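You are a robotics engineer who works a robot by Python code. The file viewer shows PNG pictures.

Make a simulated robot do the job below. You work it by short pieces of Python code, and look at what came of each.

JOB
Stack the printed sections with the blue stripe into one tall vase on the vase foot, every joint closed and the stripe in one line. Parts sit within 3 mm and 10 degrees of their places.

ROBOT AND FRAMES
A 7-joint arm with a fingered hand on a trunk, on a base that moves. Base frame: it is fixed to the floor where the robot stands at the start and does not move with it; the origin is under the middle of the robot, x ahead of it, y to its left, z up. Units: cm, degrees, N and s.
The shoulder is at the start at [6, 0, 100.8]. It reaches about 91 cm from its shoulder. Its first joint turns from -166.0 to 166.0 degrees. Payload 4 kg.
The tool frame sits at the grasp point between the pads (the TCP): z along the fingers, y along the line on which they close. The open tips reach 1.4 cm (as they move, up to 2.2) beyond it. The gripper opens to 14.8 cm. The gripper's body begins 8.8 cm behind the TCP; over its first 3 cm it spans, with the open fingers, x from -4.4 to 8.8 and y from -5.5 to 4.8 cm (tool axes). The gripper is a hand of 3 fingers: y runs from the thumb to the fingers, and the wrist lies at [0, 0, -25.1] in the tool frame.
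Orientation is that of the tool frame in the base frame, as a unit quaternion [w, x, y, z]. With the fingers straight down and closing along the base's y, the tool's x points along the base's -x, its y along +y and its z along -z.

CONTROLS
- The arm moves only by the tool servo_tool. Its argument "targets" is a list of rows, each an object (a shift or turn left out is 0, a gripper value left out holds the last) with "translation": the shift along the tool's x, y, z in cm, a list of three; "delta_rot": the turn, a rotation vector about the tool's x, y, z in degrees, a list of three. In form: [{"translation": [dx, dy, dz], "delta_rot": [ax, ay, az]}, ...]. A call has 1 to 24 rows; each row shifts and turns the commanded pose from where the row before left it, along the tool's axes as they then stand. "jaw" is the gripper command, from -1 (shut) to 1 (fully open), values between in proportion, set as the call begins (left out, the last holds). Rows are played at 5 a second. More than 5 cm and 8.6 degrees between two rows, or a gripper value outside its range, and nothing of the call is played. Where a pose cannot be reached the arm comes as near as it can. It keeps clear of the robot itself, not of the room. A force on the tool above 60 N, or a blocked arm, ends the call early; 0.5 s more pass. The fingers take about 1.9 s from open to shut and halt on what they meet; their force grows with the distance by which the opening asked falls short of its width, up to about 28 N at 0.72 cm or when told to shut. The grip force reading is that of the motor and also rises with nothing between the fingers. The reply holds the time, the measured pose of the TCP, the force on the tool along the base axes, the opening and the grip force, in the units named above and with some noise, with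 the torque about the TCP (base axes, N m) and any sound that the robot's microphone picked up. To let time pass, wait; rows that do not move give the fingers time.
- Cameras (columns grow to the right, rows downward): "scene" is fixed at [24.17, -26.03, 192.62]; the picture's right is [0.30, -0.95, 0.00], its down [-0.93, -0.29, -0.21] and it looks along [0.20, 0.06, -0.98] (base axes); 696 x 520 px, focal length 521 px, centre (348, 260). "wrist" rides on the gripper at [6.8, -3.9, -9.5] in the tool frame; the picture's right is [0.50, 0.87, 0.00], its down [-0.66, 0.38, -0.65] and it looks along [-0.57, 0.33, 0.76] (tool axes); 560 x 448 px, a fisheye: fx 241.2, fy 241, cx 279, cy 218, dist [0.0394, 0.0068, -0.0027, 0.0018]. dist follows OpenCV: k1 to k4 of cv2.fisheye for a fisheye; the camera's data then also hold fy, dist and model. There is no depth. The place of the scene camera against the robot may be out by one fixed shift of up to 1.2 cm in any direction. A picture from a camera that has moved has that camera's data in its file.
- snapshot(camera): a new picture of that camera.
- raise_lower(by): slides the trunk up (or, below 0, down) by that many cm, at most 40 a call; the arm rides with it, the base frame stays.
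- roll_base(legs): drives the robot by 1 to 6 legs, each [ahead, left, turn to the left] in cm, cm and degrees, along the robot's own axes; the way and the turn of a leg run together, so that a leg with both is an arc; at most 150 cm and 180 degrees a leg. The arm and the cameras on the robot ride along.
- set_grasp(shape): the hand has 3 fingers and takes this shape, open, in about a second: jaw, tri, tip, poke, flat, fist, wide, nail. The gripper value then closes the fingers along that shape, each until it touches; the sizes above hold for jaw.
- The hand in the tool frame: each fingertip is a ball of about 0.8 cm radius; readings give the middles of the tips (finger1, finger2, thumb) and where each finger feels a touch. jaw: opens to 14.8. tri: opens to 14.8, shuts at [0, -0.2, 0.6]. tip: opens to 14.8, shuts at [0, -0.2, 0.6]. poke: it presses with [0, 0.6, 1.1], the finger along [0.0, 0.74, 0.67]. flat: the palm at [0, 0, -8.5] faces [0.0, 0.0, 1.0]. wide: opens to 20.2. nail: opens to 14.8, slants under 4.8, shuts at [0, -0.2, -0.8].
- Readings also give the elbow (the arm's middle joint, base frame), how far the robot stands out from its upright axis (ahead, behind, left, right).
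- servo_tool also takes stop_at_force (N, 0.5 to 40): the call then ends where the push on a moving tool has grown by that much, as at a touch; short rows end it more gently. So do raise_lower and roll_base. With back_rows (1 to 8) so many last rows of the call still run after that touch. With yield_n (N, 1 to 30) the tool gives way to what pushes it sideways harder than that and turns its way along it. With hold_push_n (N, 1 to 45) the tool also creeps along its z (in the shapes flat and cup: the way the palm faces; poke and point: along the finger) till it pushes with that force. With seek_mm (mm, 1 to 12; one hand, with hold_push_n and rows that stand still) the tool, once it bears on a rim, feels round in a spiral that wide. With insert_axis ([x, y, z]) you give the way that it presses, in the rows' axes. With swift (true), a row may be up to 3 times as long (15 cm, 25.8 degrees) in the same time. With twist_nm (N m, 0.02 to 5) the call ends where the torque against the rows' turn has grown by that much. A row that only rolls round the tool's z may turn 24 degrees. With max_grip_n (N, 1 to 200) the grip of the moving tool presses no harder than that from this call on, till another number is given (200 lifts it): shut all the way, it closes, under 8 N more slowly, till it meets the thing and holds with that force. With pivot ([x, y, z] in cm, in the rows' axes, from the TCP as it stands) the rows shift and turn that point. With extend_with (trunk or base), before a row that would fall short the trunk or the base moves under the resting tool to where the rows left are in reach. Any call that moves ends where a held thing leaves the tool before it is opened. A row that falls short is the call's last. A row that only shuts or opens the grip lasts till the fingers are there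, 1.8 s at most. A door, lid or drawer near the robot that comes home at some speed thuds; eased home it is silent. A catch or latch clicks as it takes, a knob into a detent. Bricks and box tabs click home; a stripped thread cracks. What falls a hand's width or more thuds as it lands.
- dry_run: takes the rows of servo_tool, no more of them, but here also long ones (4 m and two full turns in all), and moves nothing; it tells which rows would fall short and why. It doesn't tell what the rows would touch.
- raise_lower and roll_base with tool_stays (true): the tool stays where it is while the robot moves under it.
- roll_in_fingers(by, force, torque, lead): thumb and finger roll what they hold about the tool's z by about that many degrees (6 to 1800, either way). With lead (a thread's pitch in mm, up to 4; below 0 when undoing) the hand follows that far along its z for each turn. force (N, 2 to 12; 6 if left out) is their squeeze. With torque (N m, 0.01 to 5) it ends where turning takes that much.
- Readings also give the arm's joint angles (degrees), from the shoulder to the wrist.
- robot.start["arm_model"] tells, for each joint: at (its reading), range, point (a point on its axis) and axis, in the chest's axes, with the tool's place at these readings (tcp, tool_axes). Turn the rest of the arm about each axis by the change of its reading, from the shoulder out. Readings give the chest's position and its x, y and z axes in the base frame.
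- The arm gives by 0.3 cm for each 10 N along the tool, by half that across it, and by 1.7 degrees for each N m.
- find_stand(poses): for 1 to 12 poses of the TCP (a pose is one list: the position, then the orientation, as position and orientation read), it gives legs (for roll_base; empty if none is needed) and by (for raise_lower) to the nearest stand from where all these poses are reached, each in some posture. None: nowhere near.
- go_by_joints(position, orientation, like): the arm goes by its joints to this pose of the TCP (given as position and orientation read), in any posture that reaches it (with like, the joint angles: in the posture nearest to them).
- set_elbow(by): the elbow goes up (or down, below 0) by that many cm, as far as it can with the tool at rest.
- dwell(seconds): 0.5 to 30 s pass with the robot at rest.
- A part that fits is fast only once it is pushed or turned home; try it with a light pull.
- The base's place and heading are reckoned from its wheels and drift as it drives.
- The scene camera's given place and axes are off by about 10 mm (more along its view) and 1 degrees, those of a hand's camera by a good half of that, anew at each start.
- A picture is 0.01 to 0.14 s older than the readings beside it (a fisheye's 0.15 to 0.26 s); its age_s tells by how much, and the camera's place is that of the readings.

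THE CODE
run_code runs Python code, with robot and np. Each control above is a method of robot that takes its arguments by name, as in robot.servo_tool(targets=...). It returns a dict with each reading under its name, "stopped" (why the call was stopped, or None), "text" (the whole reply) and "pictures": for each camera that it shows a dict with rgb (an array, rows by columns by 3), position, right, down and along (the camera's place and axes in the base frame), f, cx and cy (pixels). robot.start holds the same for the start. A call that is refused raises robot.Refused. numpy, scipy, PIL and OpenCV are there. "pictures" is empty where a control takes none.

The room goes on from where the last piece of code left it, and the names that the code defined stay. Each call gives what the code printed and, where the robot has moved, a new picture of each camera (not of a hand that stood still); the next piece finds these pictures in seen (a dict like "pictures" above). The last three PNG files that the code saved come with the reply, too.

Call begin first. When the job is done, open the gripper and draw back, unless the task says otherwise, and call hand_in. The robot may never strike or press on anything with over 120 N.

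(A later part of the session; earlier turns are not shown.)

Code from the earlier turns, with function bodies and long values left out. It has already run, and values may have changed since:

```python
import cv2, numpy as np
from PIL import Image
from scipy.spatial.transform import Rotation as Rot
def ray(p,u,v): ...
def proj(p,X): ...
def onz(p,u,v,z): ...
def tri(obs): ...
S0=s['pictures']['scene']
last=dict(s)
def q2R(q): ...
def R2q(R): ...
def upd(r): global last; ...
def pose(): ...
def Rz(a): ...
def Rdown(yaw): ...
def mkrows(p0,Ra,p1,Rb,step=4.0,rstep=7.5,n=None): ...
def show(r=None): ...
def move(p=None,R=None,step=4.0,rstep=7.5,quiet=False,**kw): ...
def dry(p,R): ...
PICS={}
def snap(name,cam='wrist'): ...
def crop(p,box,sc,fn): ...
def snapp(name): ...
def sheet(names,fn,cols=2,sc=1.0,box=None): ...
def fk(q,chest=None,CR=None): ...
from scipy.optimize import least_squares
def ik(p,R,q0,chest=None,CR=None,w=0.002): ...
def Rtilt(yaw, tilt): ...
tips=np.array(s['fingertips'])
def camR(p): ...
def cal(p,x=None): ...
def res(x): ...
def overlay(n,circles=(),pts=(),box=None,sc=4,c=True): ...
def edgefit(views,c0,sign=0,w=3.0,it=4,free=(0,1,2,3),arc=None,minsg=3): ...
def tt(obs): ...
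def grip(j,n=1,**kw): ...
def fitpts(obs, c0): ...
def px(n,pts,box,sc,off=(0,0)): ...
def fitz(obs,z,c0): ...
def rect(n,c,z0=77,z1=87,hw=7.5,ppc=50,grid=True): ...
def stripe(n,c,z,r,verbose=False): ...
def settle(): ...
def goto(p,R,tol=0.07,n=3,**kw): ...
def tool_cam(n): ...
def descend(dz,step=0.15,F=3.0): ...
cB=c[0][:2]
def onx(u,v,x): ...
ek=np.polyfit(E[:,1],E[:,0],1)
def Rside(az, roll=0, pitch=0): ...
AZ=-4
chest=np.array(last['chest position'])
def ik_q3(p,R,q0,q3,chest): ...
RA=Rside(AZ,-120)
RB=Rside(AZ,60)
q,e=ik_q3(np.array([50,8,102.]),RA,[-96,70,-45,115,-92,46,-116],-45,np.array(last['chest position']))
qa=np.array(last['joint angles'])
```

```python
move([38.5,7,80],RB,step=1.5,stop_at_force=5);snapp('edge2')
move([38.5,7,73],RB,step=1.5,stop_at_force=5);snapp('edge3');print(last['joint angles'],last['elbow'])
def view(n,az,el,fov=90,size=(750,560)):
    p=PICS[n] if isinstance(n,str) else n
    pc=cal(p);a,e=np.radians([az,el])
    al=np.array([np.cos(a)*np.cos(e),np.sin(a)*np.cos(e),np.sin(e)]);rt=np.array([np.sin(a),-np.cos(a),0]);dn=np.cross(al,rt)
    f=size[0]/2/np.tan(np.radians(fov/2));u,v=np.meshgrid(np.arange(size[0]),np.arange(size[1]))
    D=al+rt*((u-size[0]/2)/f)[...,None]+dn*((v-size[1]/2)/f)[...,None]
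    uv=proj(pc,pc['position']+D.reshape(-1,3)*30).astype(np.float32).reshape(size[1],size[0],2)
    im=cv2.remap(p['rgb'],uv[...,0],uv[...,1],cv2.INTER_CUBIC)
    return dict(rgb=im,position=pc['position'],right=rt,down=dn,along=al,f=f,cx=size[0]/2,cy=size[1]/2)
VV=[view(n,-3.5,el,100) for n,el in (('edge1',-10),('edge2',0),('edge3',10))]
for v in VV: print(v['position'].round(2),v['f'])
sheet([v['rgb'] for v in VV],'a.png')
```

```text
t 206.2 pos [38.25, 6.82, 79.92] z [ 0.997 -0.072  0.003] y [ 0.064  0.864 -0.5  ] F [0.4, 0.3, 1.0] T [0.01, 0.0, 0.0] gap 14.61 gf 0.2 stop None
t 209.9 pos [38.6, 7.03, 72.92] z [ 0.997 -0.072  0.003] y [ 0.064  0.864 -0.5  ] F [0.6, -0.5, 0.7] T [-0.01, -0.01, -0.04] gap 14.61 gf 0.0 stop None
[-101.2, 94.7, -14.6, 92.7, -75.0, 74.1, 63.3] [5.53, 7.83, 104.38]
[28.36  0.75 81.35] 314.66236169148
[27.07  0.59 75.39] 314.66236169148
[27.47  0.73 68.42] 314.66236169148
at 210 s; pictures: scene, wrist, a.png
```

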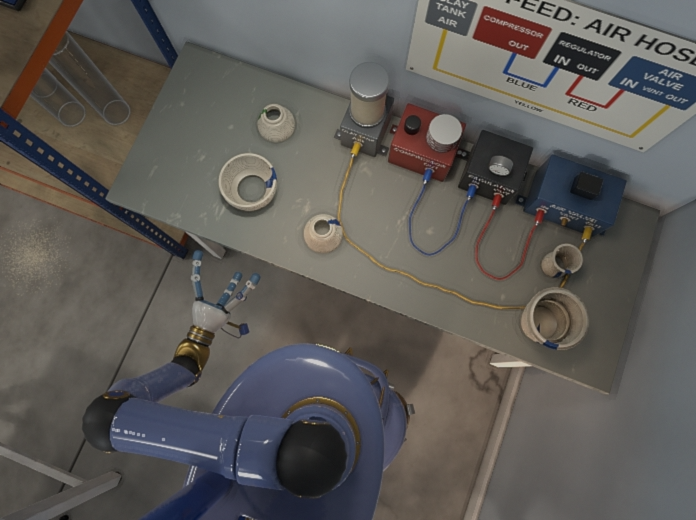

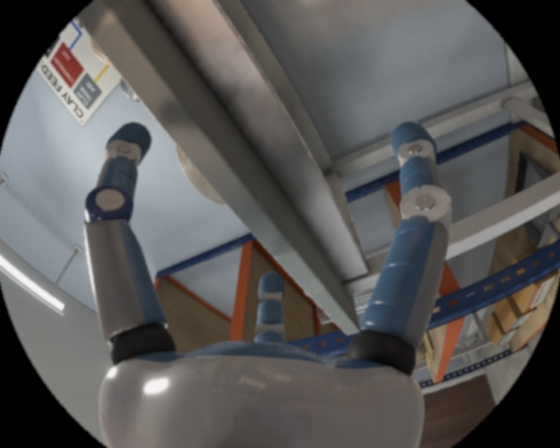

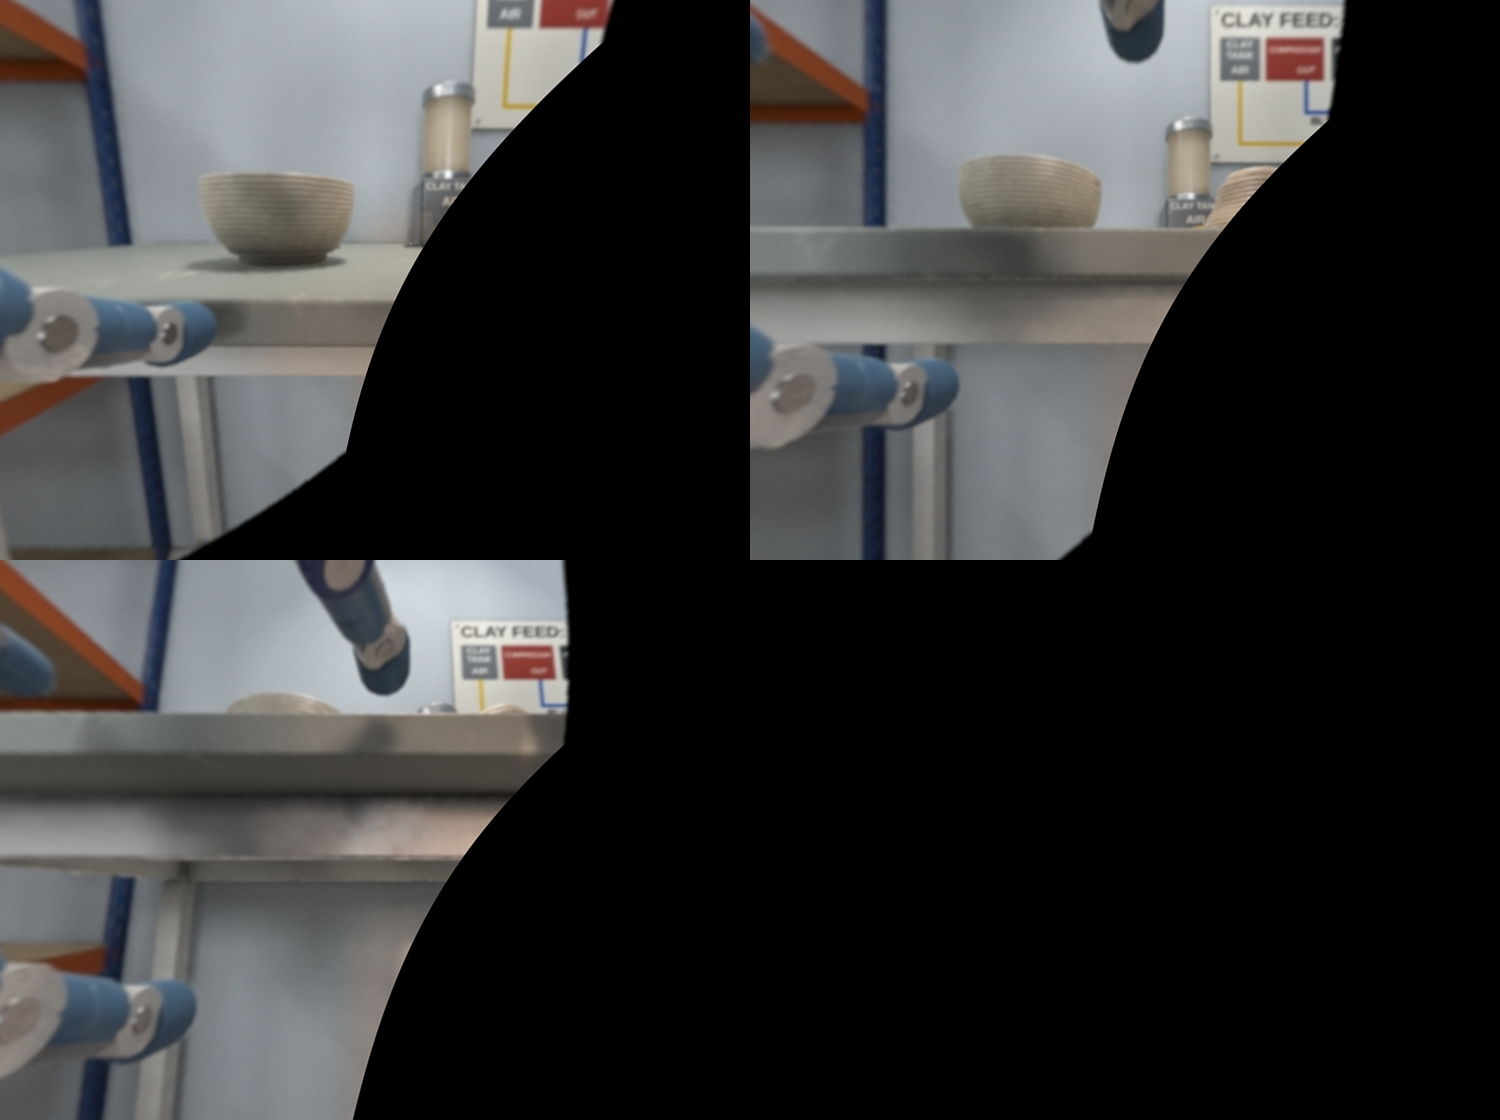

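```python
def line2(obs):
    A=[];b=[]
    for v,row in obs:
        d=ray(v,375,row);o=v['position'];dx=np.hypot(d[0],d[1]);ox=o[0]-np.polyval(ek,o[1])
        n=np.array([-d[2],dx]);A.append(n);b.append(n@[ox,o[2]])
    return np.linalg.lstsq(np.array(A),np.array(b),rcond=None)[0].round(2)
print('top edge',line2([(VV[0],301),(VV[1],228),(VV[2],714-560)]))
print('slab lower',line2([(VV[0],347),(VV[1],276),(VV[2],753-560)]))
print('bar top',line2([(VV[1],279),(VV[2],797-560)]))
print('bar lower',line2([(VV[0],376),(VV[1],343),(VV[2],860-560)]))
move([38.5,7,86],RB,step=2)
sheet([rect('edge1',cB,z0=77,z1=86,hw=8,ppc=80)],'a.png',cols=1)
```

```text
top edge [-0.26 77.88]
slab lower [-0.33 75.6 ]
bar top [ 6.53 75.46]
bar lower [ 6.17 70.88]
t 212.3 pos [38.46, 6.95, 86.04] z [ 0.998 -0.07  -0.   ] y [ 0.061  0.864 -0.5  ] F [-0.4, -0.2, -1.0] T [0.0, 0.01, -0.03] gap 14.61 gf 0.0 stop None
at 212 s; pictures: scene, wrist, a.png
```

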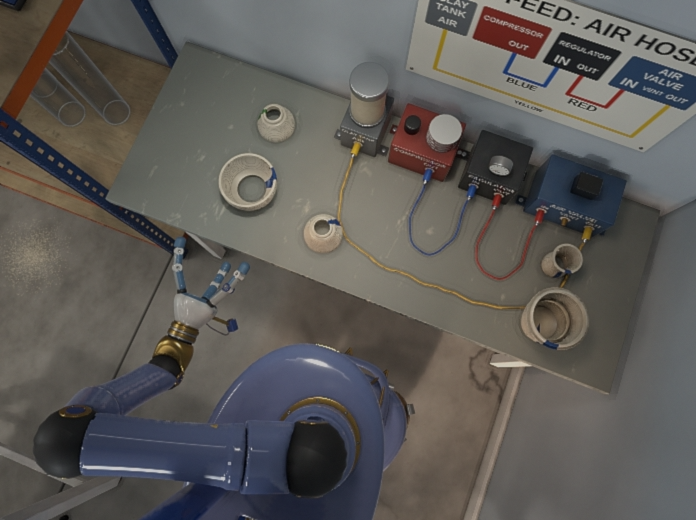

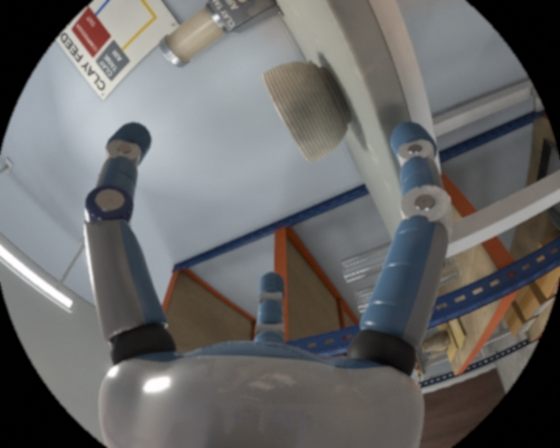

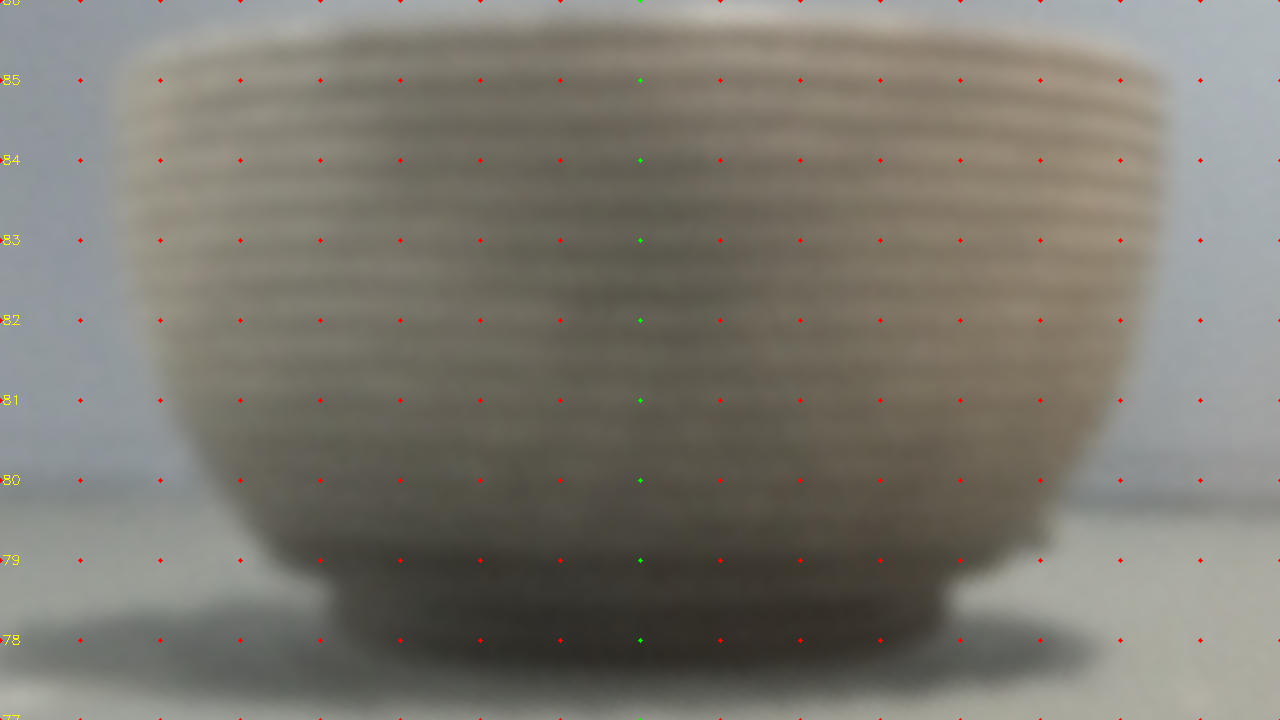

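```python
move([40,7,97],RB,quiet=True);move([44,7,97],Rside(AZ,-30),quiet=True);move([46,7,97],RA)
r=upd(robot.set_grasp(shape='wide'));print(r['finger_gap'],r['fingertips'])
for j in (0.8,0.6,0.5,0.4,0.3):
    r=grip(j,3);r=settle();T=np.array(r['fingertips']);print(j,r['finger_gap'],r['fingertips'],np.hypot(T[:,0],T[:,1]).round(2))
    snapp(f'wd{j}')
sheet(['wd0.8','wd0.6','wd0.4','wd0.3'],'a.png')
```

```text
t 219.3 pos [45.87, 7.06, 97.07] z [ 0.998 -0.065 -0.002] y [-0.055 -0.867  0.495] F [0.0, -0.2, 0.9] T [0.0, 0.02, 0.0] gap 14.61 gf 0.0 stop None
20.15 [[9.43, 5.48, -1.14], [-9.52, 5.6, -1.17], [-0.04, -10.79, -1.3]]
0.8 18.12 [[8.61, 4.96, -0.52], [-8.44, 4.9, -0.51], [-0.04, -9.86, -0.51]] [9.94 9.76 9.86]
0.6 15.83 [[7.69, 4.41, 0.18], [-7.76, 4.49, 0.2], [-0.02, -8.9, 0.19]] [8.86 8.97 8.9 ]
0.5 14.63 [[7.2, 4.15, 0.49], [-7.19, 4.1, 0.56], [-0.04, -8.29, 0.54]] [8.31 8.28 8.29]
0.4 14.14 [[6.78, 3.89, 0.65], [-6.83, 3.88, 0.58], [0.02, -7.96, 0.65]] [7.82 7.86 7.96]
0.3 13.03 [[6.38, 3.68, 0.58], [-6.47, 3.6, 0.59], [0.0, -7.44, 0.62]] [7.37 7.4  7.44]
at 232 s; pictures: scene, wrist, a.png
```

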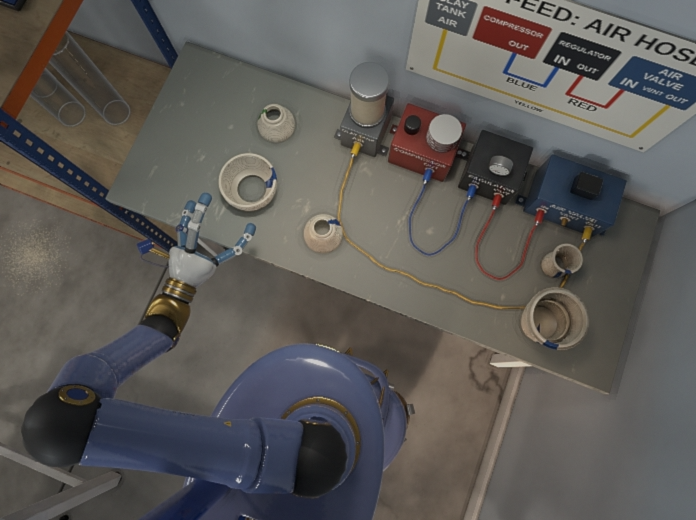

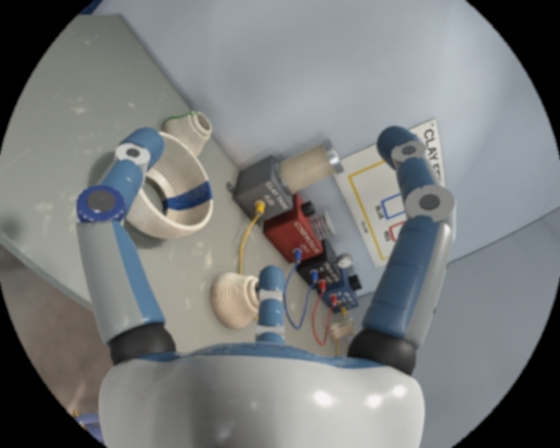

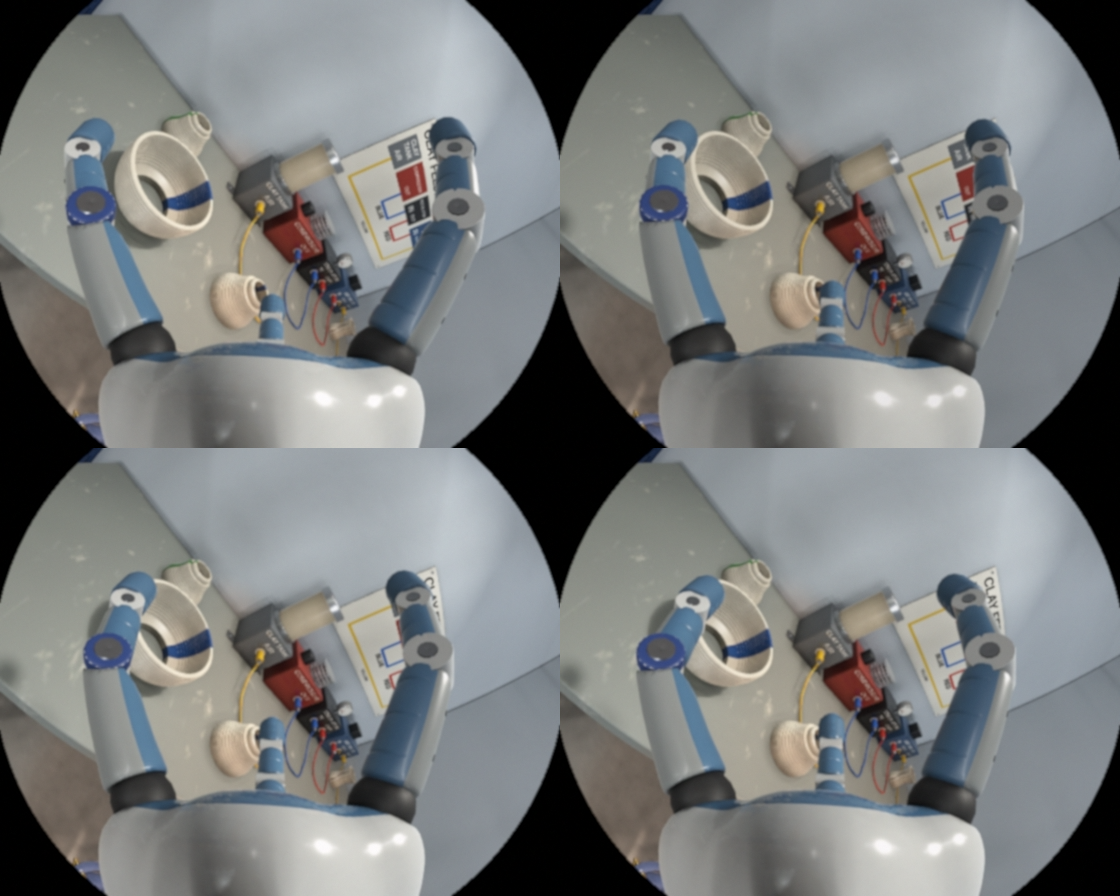

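```python
grip(0.7,3)
dA=RA[:,2].copy()
PG=np.array([cB[0],cB[1],85.75])+0.1*dA
move(PG-dA*11+[0,0,5],RA,quiet=True)
goto(PG-dA*11,RA,step=1.5);snapp('pa1')
print(edgefit(['pa1'],[*cB,84.85,6.4],sign=0,arc=(100,180),w=3,free=(0,1)))
print(last['joint angles'],last['elbow'])
Image.fromarray(overlay('pa1',[(*cB,84.9,6.4),(*cB,78,3.8)],box=(80,80,300,300),sc=4)).save('a.png')
```

```text
t 242.9 pos [46.9, 8.13, 85.72] z [ 0.997 -0.073 -0.004] y [-0.061 -0.864  0.499] F [0.6, 0.7, -1.0] T [0.03, 0.03, 0.02] gap 16.71 gf 0.1 stop None
(array([56.61,  7.36, 84.85,  6.4 ]), 0.27, 47)
[-94.0, 75.0, -21.9, 108.9, -89.0, 68.5, -117.8] [10.13, 8.13, 116.09]
at 243 s; pictures: scene, wrist, a.png
```

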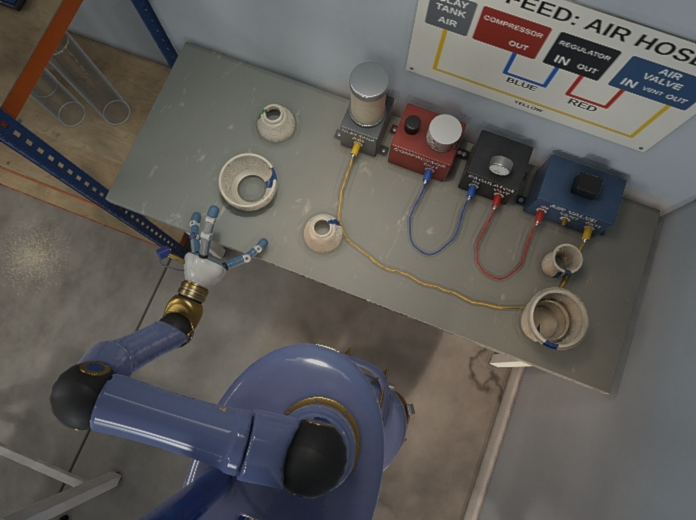

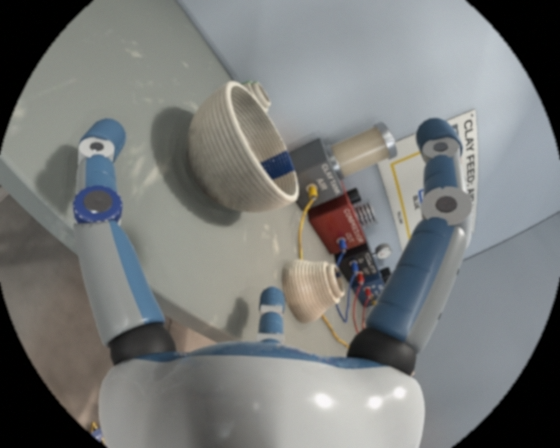

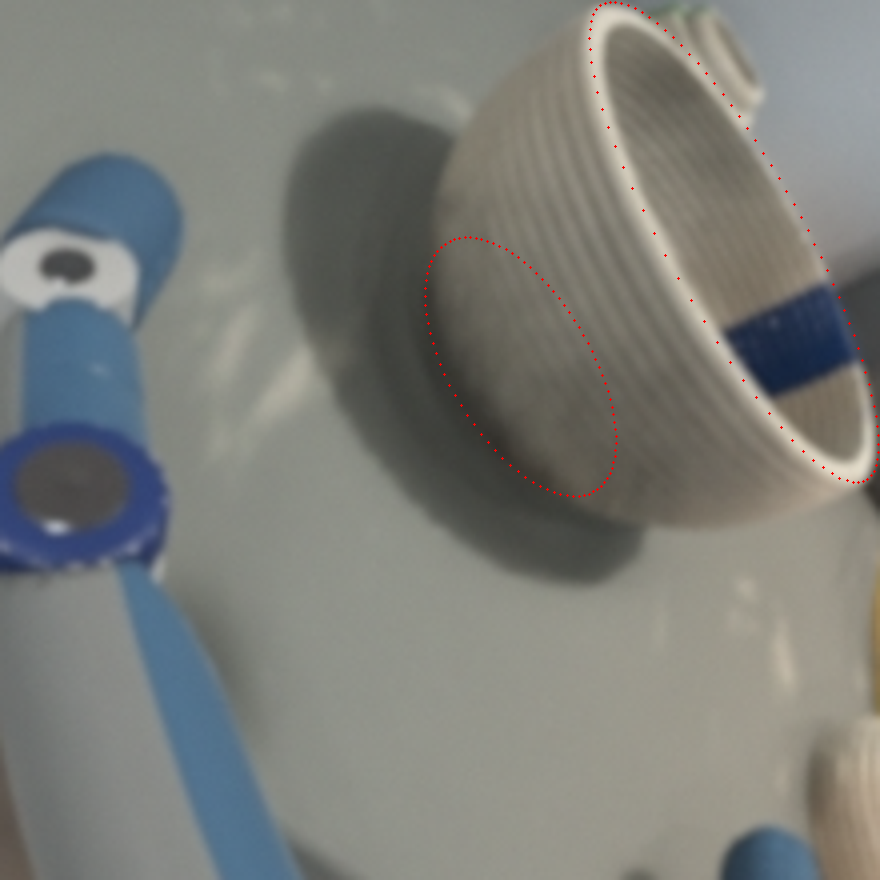

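```python
r=move(PG,RA,step=0.6,stop_at_force=4)
def fshow():
    r=settle();T=np.array(r['fingertips'])
    print('gap',r['finger_gap'],'gf',r['grip_force'],'r',np.hypot(T[:,0],T[:,1]).round(2),'z',T[:,2],'F',r['mean force'],'T',r['torque'])
    t=r.get('touch');print('  touch',t)
    if t is not None and not isinstance(t,str):
        p,R=pose();print('  world',[(p+R@np.array(x)).round(2).tolist() for x in t if isinstance(x,(list,tuple,np.ndarray))])
    return r
if not r['stopped']:
    goto(PG,RA)
    fshow()
    grip(0.5,3,max_grip_n=20);fshow()
    grip(0.42,3);fshow()
    snapp('pa2')
```

```text
t 248.1 pos [57.92, 7.27, 85.69] z [ 0.997 -0.073 -0.004] y [-0.061 -0.864  0.499] F [-0.7, -0.3, 0.3] T [-0.02, 0.01, -0.01] gap 16.71 gf 0.0 stop None
t 251.5 pos [57.92, 7.25, 85.74] z [ 0.997 -0.072 -0.003] y [-0.061 -0.864  0.499] F [0.0, -0.1, 0.0] T [0.02, 0.0, 0.0] gap 16.71 gf 0.0 stop None
gap 16.71 gf 0.0 r [9.34 9.43 9.36] z [-0.05 -0.14 -0.15] F [0.04, 0.25, 0.1] T [-0.01, 0.07, 0.01]
  touch None
gap 14.83 gf 0.1 r [8.36 8.45 8.45] z [0.55 0.51 0.54] F [-0.2, 0.09, -0.17] T [0.0, 0.02, 0.01]
  touch None
gap 14.41 gf 3.2 r [7.67 8.07 7.94] z [0.71 0.63 0.6 ] F [-0.58, -0.06, -0.09] T [-0.02, -0.01, 0.0]
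  touch [None, [-6.09, 3.29, -2.1], [-0.1, -6.98, -1.66]]
  world [[55.39, 1.53, 82.11], [56.69, 13.35, 82.14]]
at 257 s; pictures: scene, wrist
```

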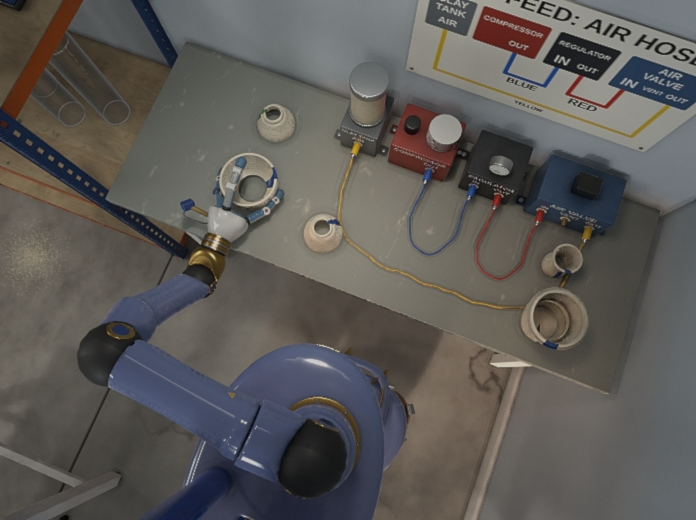

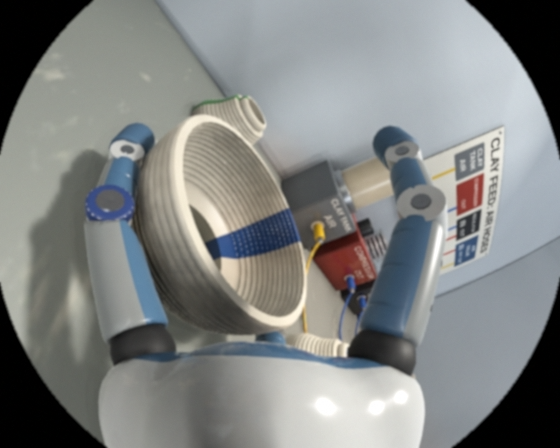

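```python
grip(0.58,3)
snapp('pa3')
def rimfit(n,c0,R=6.4,z=84.87):
    a=edgefit([n],[*c0,z,R-0.58],sign=1,arc=(75,180),w=4,free=(0,1))
    b=edgefit([n],[*c0,z,R-0.58],sign=1,arc=(0,180),w=4,free=(0,1))
    return a,b
print(rimfit('pa3',cB))
PG2=PG-0.8*dA
goto(PG2,RA)
grip(0.41,3);fshow()
snapp('pa4');print(rimfit('pa4',cB))
sheet([overlay(n,[(*cB,84.87,6.4),(*cB,84.87,5.82)],box=(90,90,340,350),sc=3) for n in('pa3','pa4')],'a.png')
```

```text
((array([57.66,  7.31, 84.87,  5.82]), 0.01, 70), (array([57.72,  7.25, 84.87,  5.82]), 0.24, 115))
t 260.3 pos [57.1, 7.33, 85.77] z [ 0.998 -0.067 -0.005] y [-0.056 -0.865  0.499] F [-0.2, 0.6, 0.3] T [-0.02, 0.01, 0.01] gap 15.88 gf 0.1 stop None
gap 14.29 gf 0.0 r [7.88 8.   7.98] z [0.65 0.56 0.63] F [0.53, 0.51, -0.21] T [-0.01, 0.02, 0.0]
  touch [None, None, [-0.15, -7.09, -0.7]]
  world [[56.8, 13.43, 82.1]]
((array([57.45,  7.65, 84.87,  5.82]), 0.02, 70), (array([57.6 ,  7.51, 84.87,  5.82]), 0.5, 116))
at 263 s; pictures: scene, wrist, a.png
```

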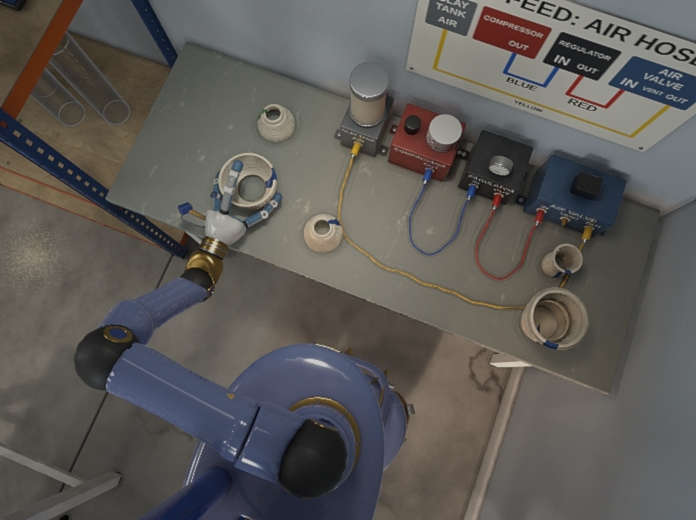

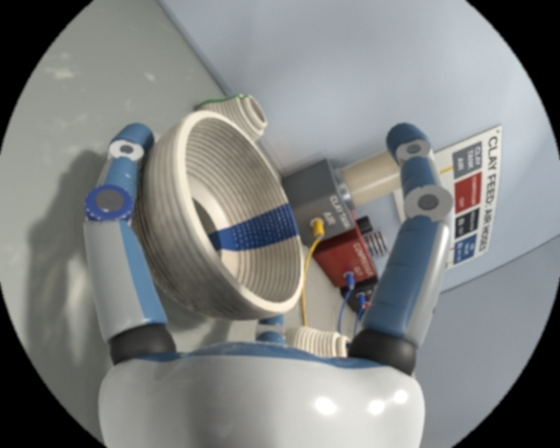

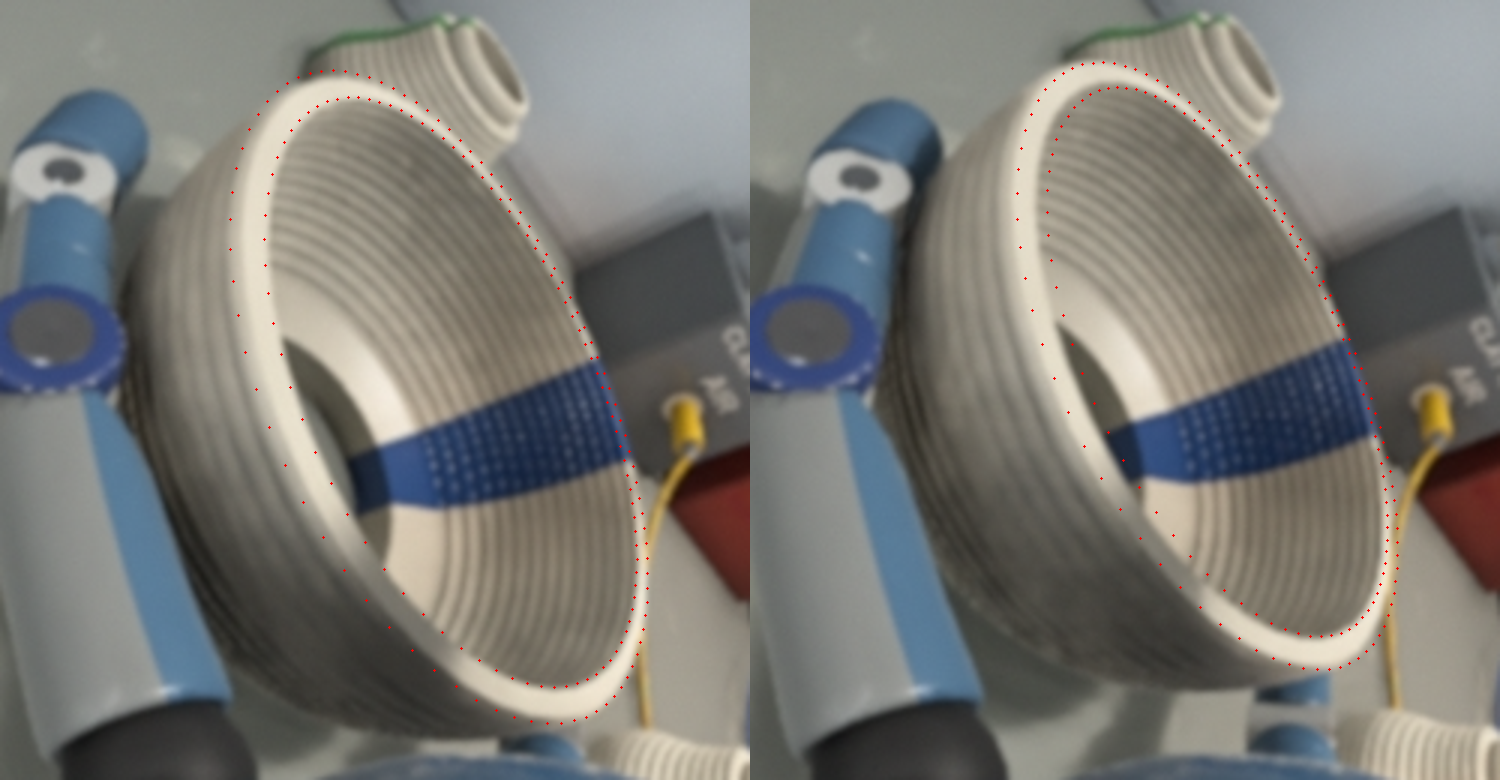

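```python
grip(0.36,3);fshow();fshow()
grip(0.32,3);fshow();r=fshow()
snapp('pa5');print(rimfit('pa5',cB))
sheet([overlay(n,[(*cB,84.87,6.4),(*cB,84.87,5.82)],box=(90,90,340,350),sc=3) for n in('pa4','pa5')],'a.png')
print(r['text'])
```

```text
gap 13.63 gf 0.7 r [7.34 7.84 7.68] z [0.71 0.53 0.59] F [-0.3, -0.26, 0.5] T [-0.04, -0.02, 0.01]
  touch [None, [-6.34, 3.5, -0.18], [-0.11, -7.11, -0.42]]
  world [[56.47, 1.15, 82.01], [57.09, 13.44, 82.08]]
gap 13.79 gf 1.5 r [7.53 7.78 7.76] z [0.54 0.64 0.46] F [0.13, -0.01, -0.28] T [0.0, -0.01, 0.02]
  touch [None, [-6.23, 3.46, -0.28], [-0.12, -7.15, -0.48]]
  world [[56.37, 1.25, 82.09], [57.03, 13.48, 82.05]]
gap 13.43 gf 3.0 r [7.21 7.93 7.67] z [0.6  0.53 0.63] F [0.11, 0.02, 0.59] T [0.0, 0.07, -0.01]
  touch [None, [-6.2, 3.47, -0.07], [-0.09, -6.99, -0.52]]
  world [[56.58, 1.25, 82.12], [56.98, 13.36, 82.16]]
gap 13.45 gf 5.3 r [6.57 7.5  7.68] z [0.76 0.59 0.57] F [0.07, 0.15, 0.14] T [0.02, 0.0, 0.0]
  touch [None, [-6.01, 3.5, 0.02], [-0.12, -7.14, -0.2]]
  world [[56.68, 1.3, 82.28], [57.32, 13.45, 82.04]]
((array([57.27,  7.15, 84.87,  5.82]), 0.42, 57), (array([57.32,  7.34, 84.87,  5.82]), 0.48, 51))
time_s: 267.7
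position: [57.11, 7.33, 85.72]
orientation: [0.207, 0.691, 0.16, 0.674]
ft_force: [0.9, -0.5, 1.0]
mean force: [0.07, 0.15, 0.14]
torque: [0.02, 0.0, 0.0]
finger_gap: 13.45
grip_force: 5.3
shape: wide
fingertips: [[5.71, 3.25, 0.76], [-6.39, 3.92, 0.59], [0.07, -7.68, 0.57]]
touch: [-, [-6.01, 3.5, 0.02], [-0.12, -7.14, -0.2]]
joint angles: [-84.9, 79.6, -29.6, 101.3, -97.7, 60.8, -116.8]
elbow: [16.22, 8.21, 114.33]
trunk travel left (down, up): [-54.7, 4.3]
robot x, y, heading: [4.83, -24.97, 0.2]
stands out: [53.9, 32.2, 43.0, 31.8]
chest position: [5.18, -25.11, 111.26]
chest axes: [[1.0, -0.0006, -0.0001], [0.0006, 1.0, -0.0003], [0.0001, 0.0003, 1.0]]
at 268 s; pictures: scene, wrist, a.png
```

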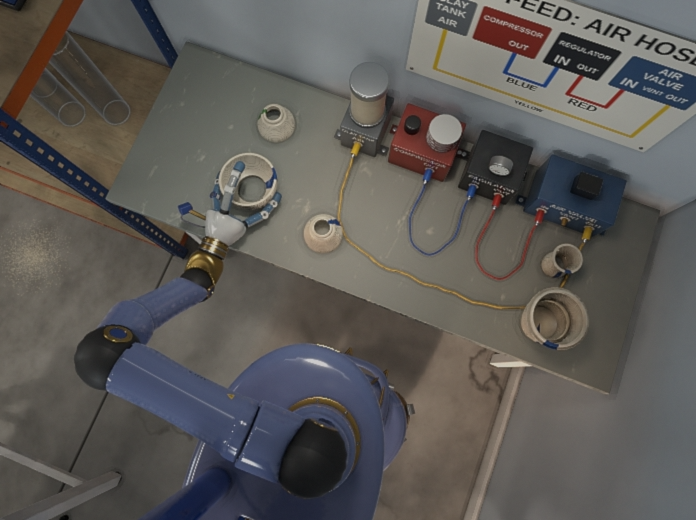

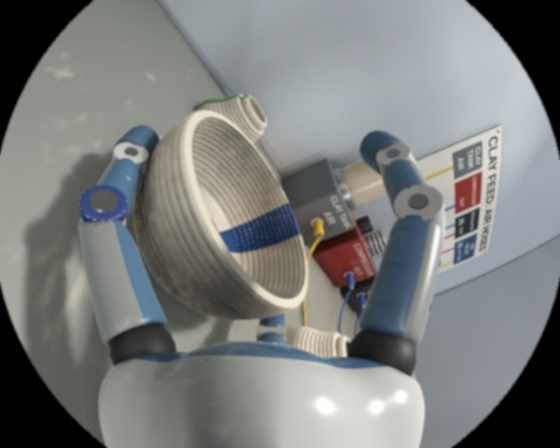

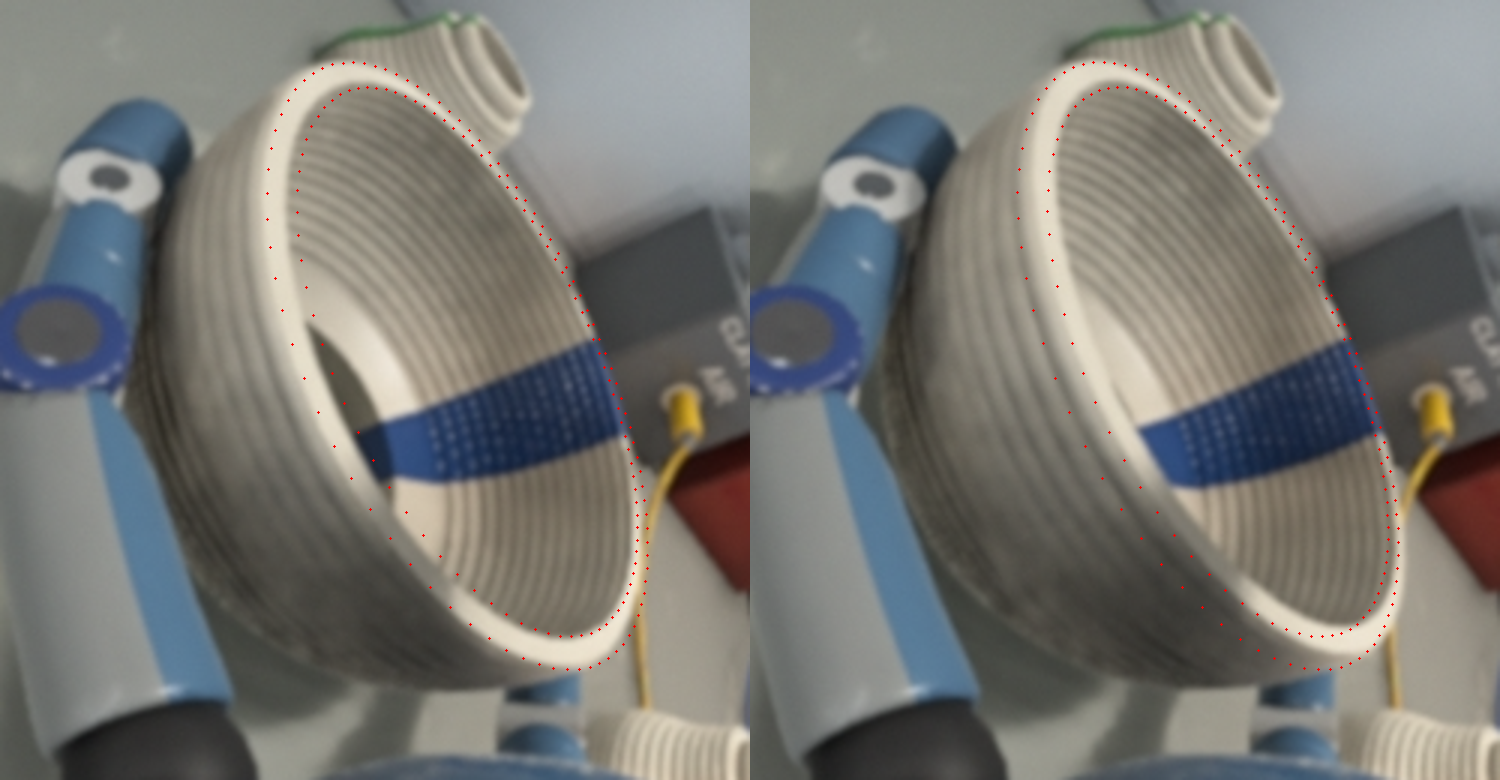

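```python
for i in range(4):
    upd(robot.dwell(seconds=0.5));fshow()
snapp('pa6')
sheet([overlay(n,[(*cB,84.87,6.4),(*cB,84.87,5.82)],box=(90,90,440,350),sc=2.2) for n in('pa5','pa6')],'a.png')
```

```text
gap 13.25 gf 3.8 r [6.28 7.46 7.51] z [0.93 0.54 0.66] F [0.1, 0.13, 0.09] T [0.01, -0.01, -0.01]
  touch [None, [-6.03, 3.56, 0.12], [-0.13, -6.98, -0.04]]
  world [[56.77, 1.23, 82.3], [57.48, 13.29, 82.1]]
gap 13.54 gf 6.5 r [7.14 7.64 7.74] z [0.73 0.6  0.58] F [0.17, 0.24, -0.09] T [-0.01, 0.02, -0.01]
  touch [None, [-6.22, 3.46, -0.01], [-0.12, -6.91, -0.17]]
  world [[56.64, 1.23, 82.1], [57.33, 13.25, 82.17]]
gap 13.39 gf 1.0 r [7.11 7.76 7.67] z [0.69 0.65 0.63] F [-0.19, -0.07, -0.32] T [-0.03, 0.02, -0.01]
  touch [None, [-6.32, 3.4, -0.15], [-0.13, -6.99, -0.39]]
  world [[56.5, 1.25, 81.99], [57.11, 13.33, 82.13]]
gap 13.4 gf 1.6 r [7.06 7.66 7.58] z [0.78 0.61 0.57] F [-0.12, -0.27, -0.07] T [-0.03, -0.01, -0.02]
  touch [None, [-6.19, 3.47, 0.01], [-0.1, -6.97, -0.25]]
  world [[56.66, 1.24, 82.13], [57.25, 13.31, 82.16]]
at 273 s; pictures: scene, wrist, a.png
```

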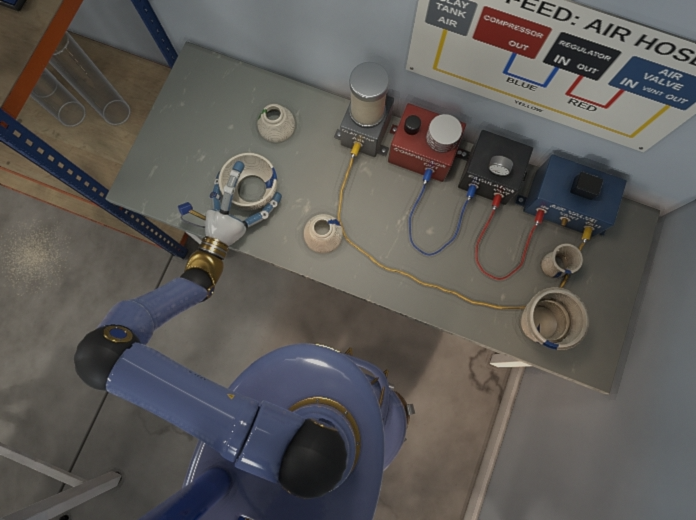

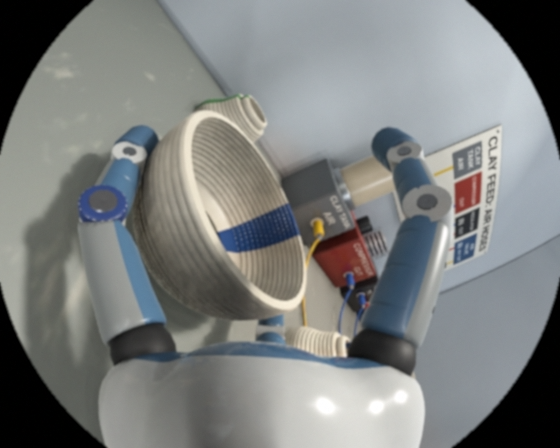

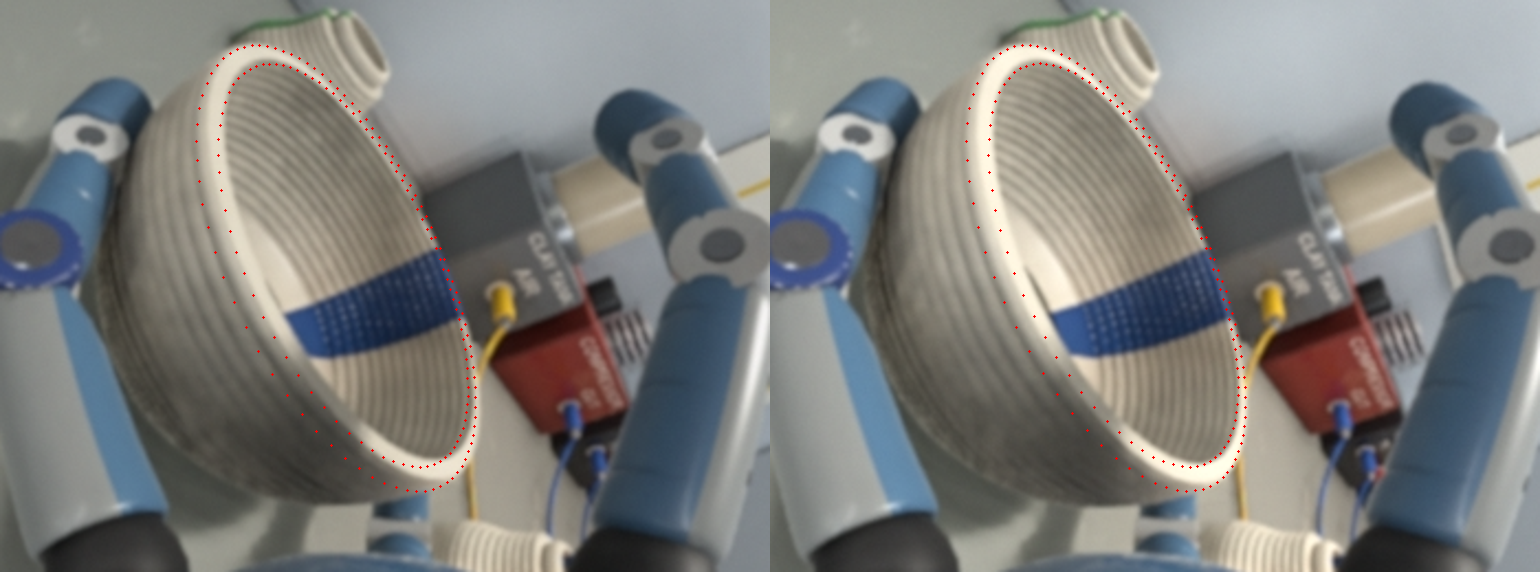

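```python
grip(0.2,3)
for i in range(4): fshow()
snapp('pa7')
sheet([overlay(n,[(*cB,84.87,6.4),(*cB,84.87,5.82)],box=(90,90,440,350),sc=2.2) for n in('pa6','pa7')],'a.png')
```

```text
gap 11.95 gf 17.5 r [5.08 7.3  7.14] z [0.83 0.57 0.67] F [-0.28, 0.0, 0.01] T [0.01, 0.0, -0.01]
  touch [None, [-5.83, 3.72, 0.41], [-0.1, -6.88, 0.12]]
  world [[57.06, 1.18, 82.55], [57.63, 13.21, 82.17]]
gap 11.45 gf 3.6 r [5.14 7.59 7.29] z [0.96 0.46 0.62] F [0.02, 0.21, -0.08] T [0.01, 0.03, 0.0]
  touch [None, [-6.02, 3.61, 0.5], [-0.01, -6.82, -0.64]]
  world [[57.15, 1.17, 82.31], [56.88, 13.26, 82.3]]
gap 12.64 gf 10.5 r [6.64 7.58 7.42] z [0.7  0.49 0.55] F [0.31, -0.08, 0.8] T [-0.03, -0.04, 0.01]
  touch [None, [-6.19, 3.45, 0.33], [-0.11, -6.88, -0.29]]
  world [[56.99, 1.23, 82.11], [57.21, 13.23, 82.18]]
gap 10.63 gf 9.1 r [3.72 7.14 7.17] z [0.73 0.57 0.61] F [0.14, 0.08, -0.22] T [0.01, -0.04, 0.02]
  touch [None, [-5.39, 3.9, 0.67], [-0.03, -6.77, 0.11]]
  world [[57.33, 1.22, 83.01], [57.61, 13.15, 82.3]]
at 277 s; pictures: scene, wrist, a.png
```

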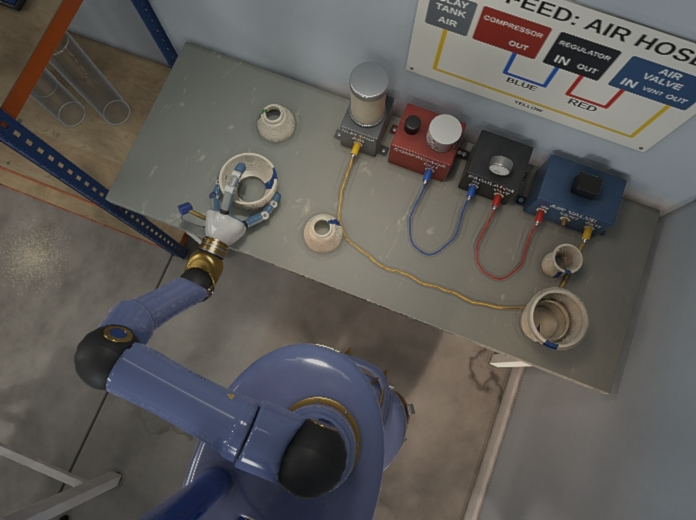

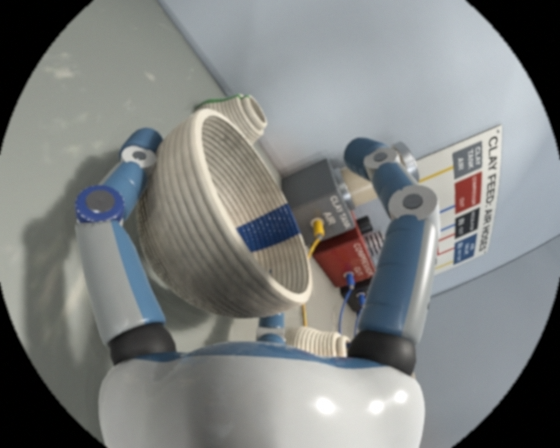

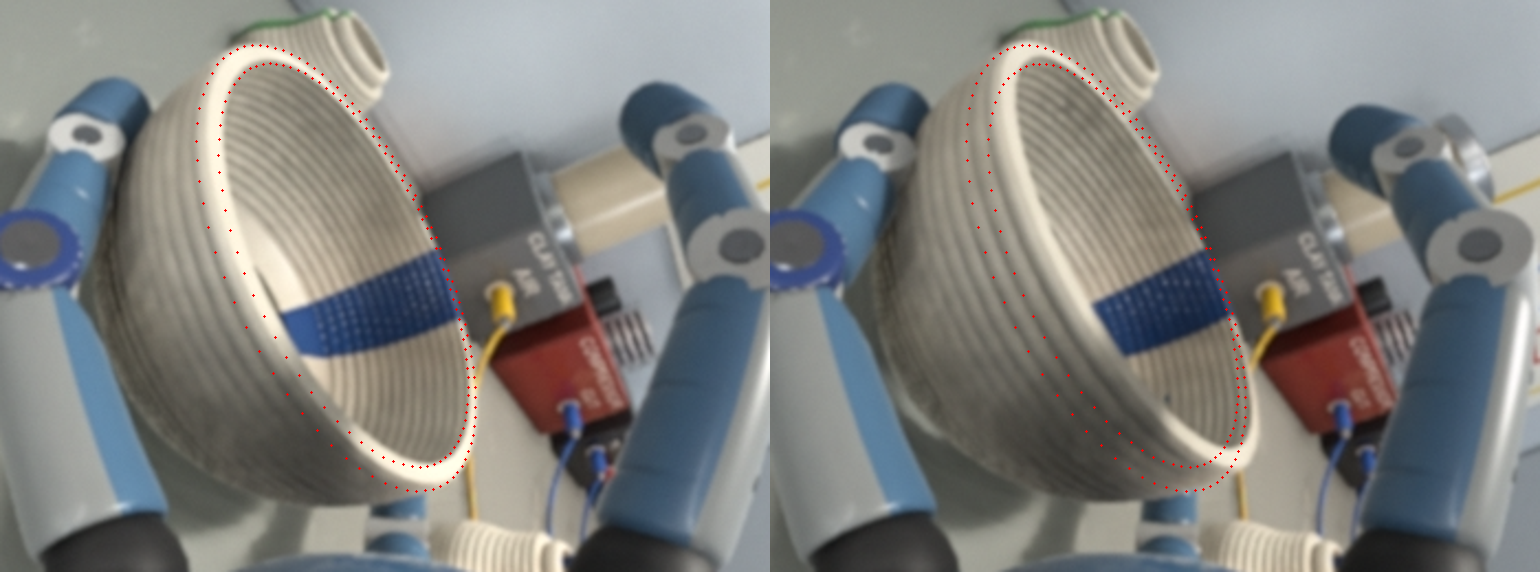

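```python
grip(0.6,4);fshow()
snapp('pa8');print(rimfit('pa8',cB))
sheet([overlay(n,[(*cB,84.87,6.4),(*cB,84.87,5.82)],box=(90,90,440,350),sc=2.2) for n in('pa3','pa8')],'a.png')
```

```text
gap 16.29 gf 0.1 r [8.78 8.89 8.86] z [0.18 0.12 0.24] F [-0.1, -0.19, -0.18] T [-0.02, 0.01, 0.02]
  touch None
((array([57.2 ,  7.69, 84.87,  5.82]), 0.01, 70), (array([57.35,  7.55, 84.87,  5.82]), 0.42, 115))
at 280 s; pictures: scene, wrist, a.png
```

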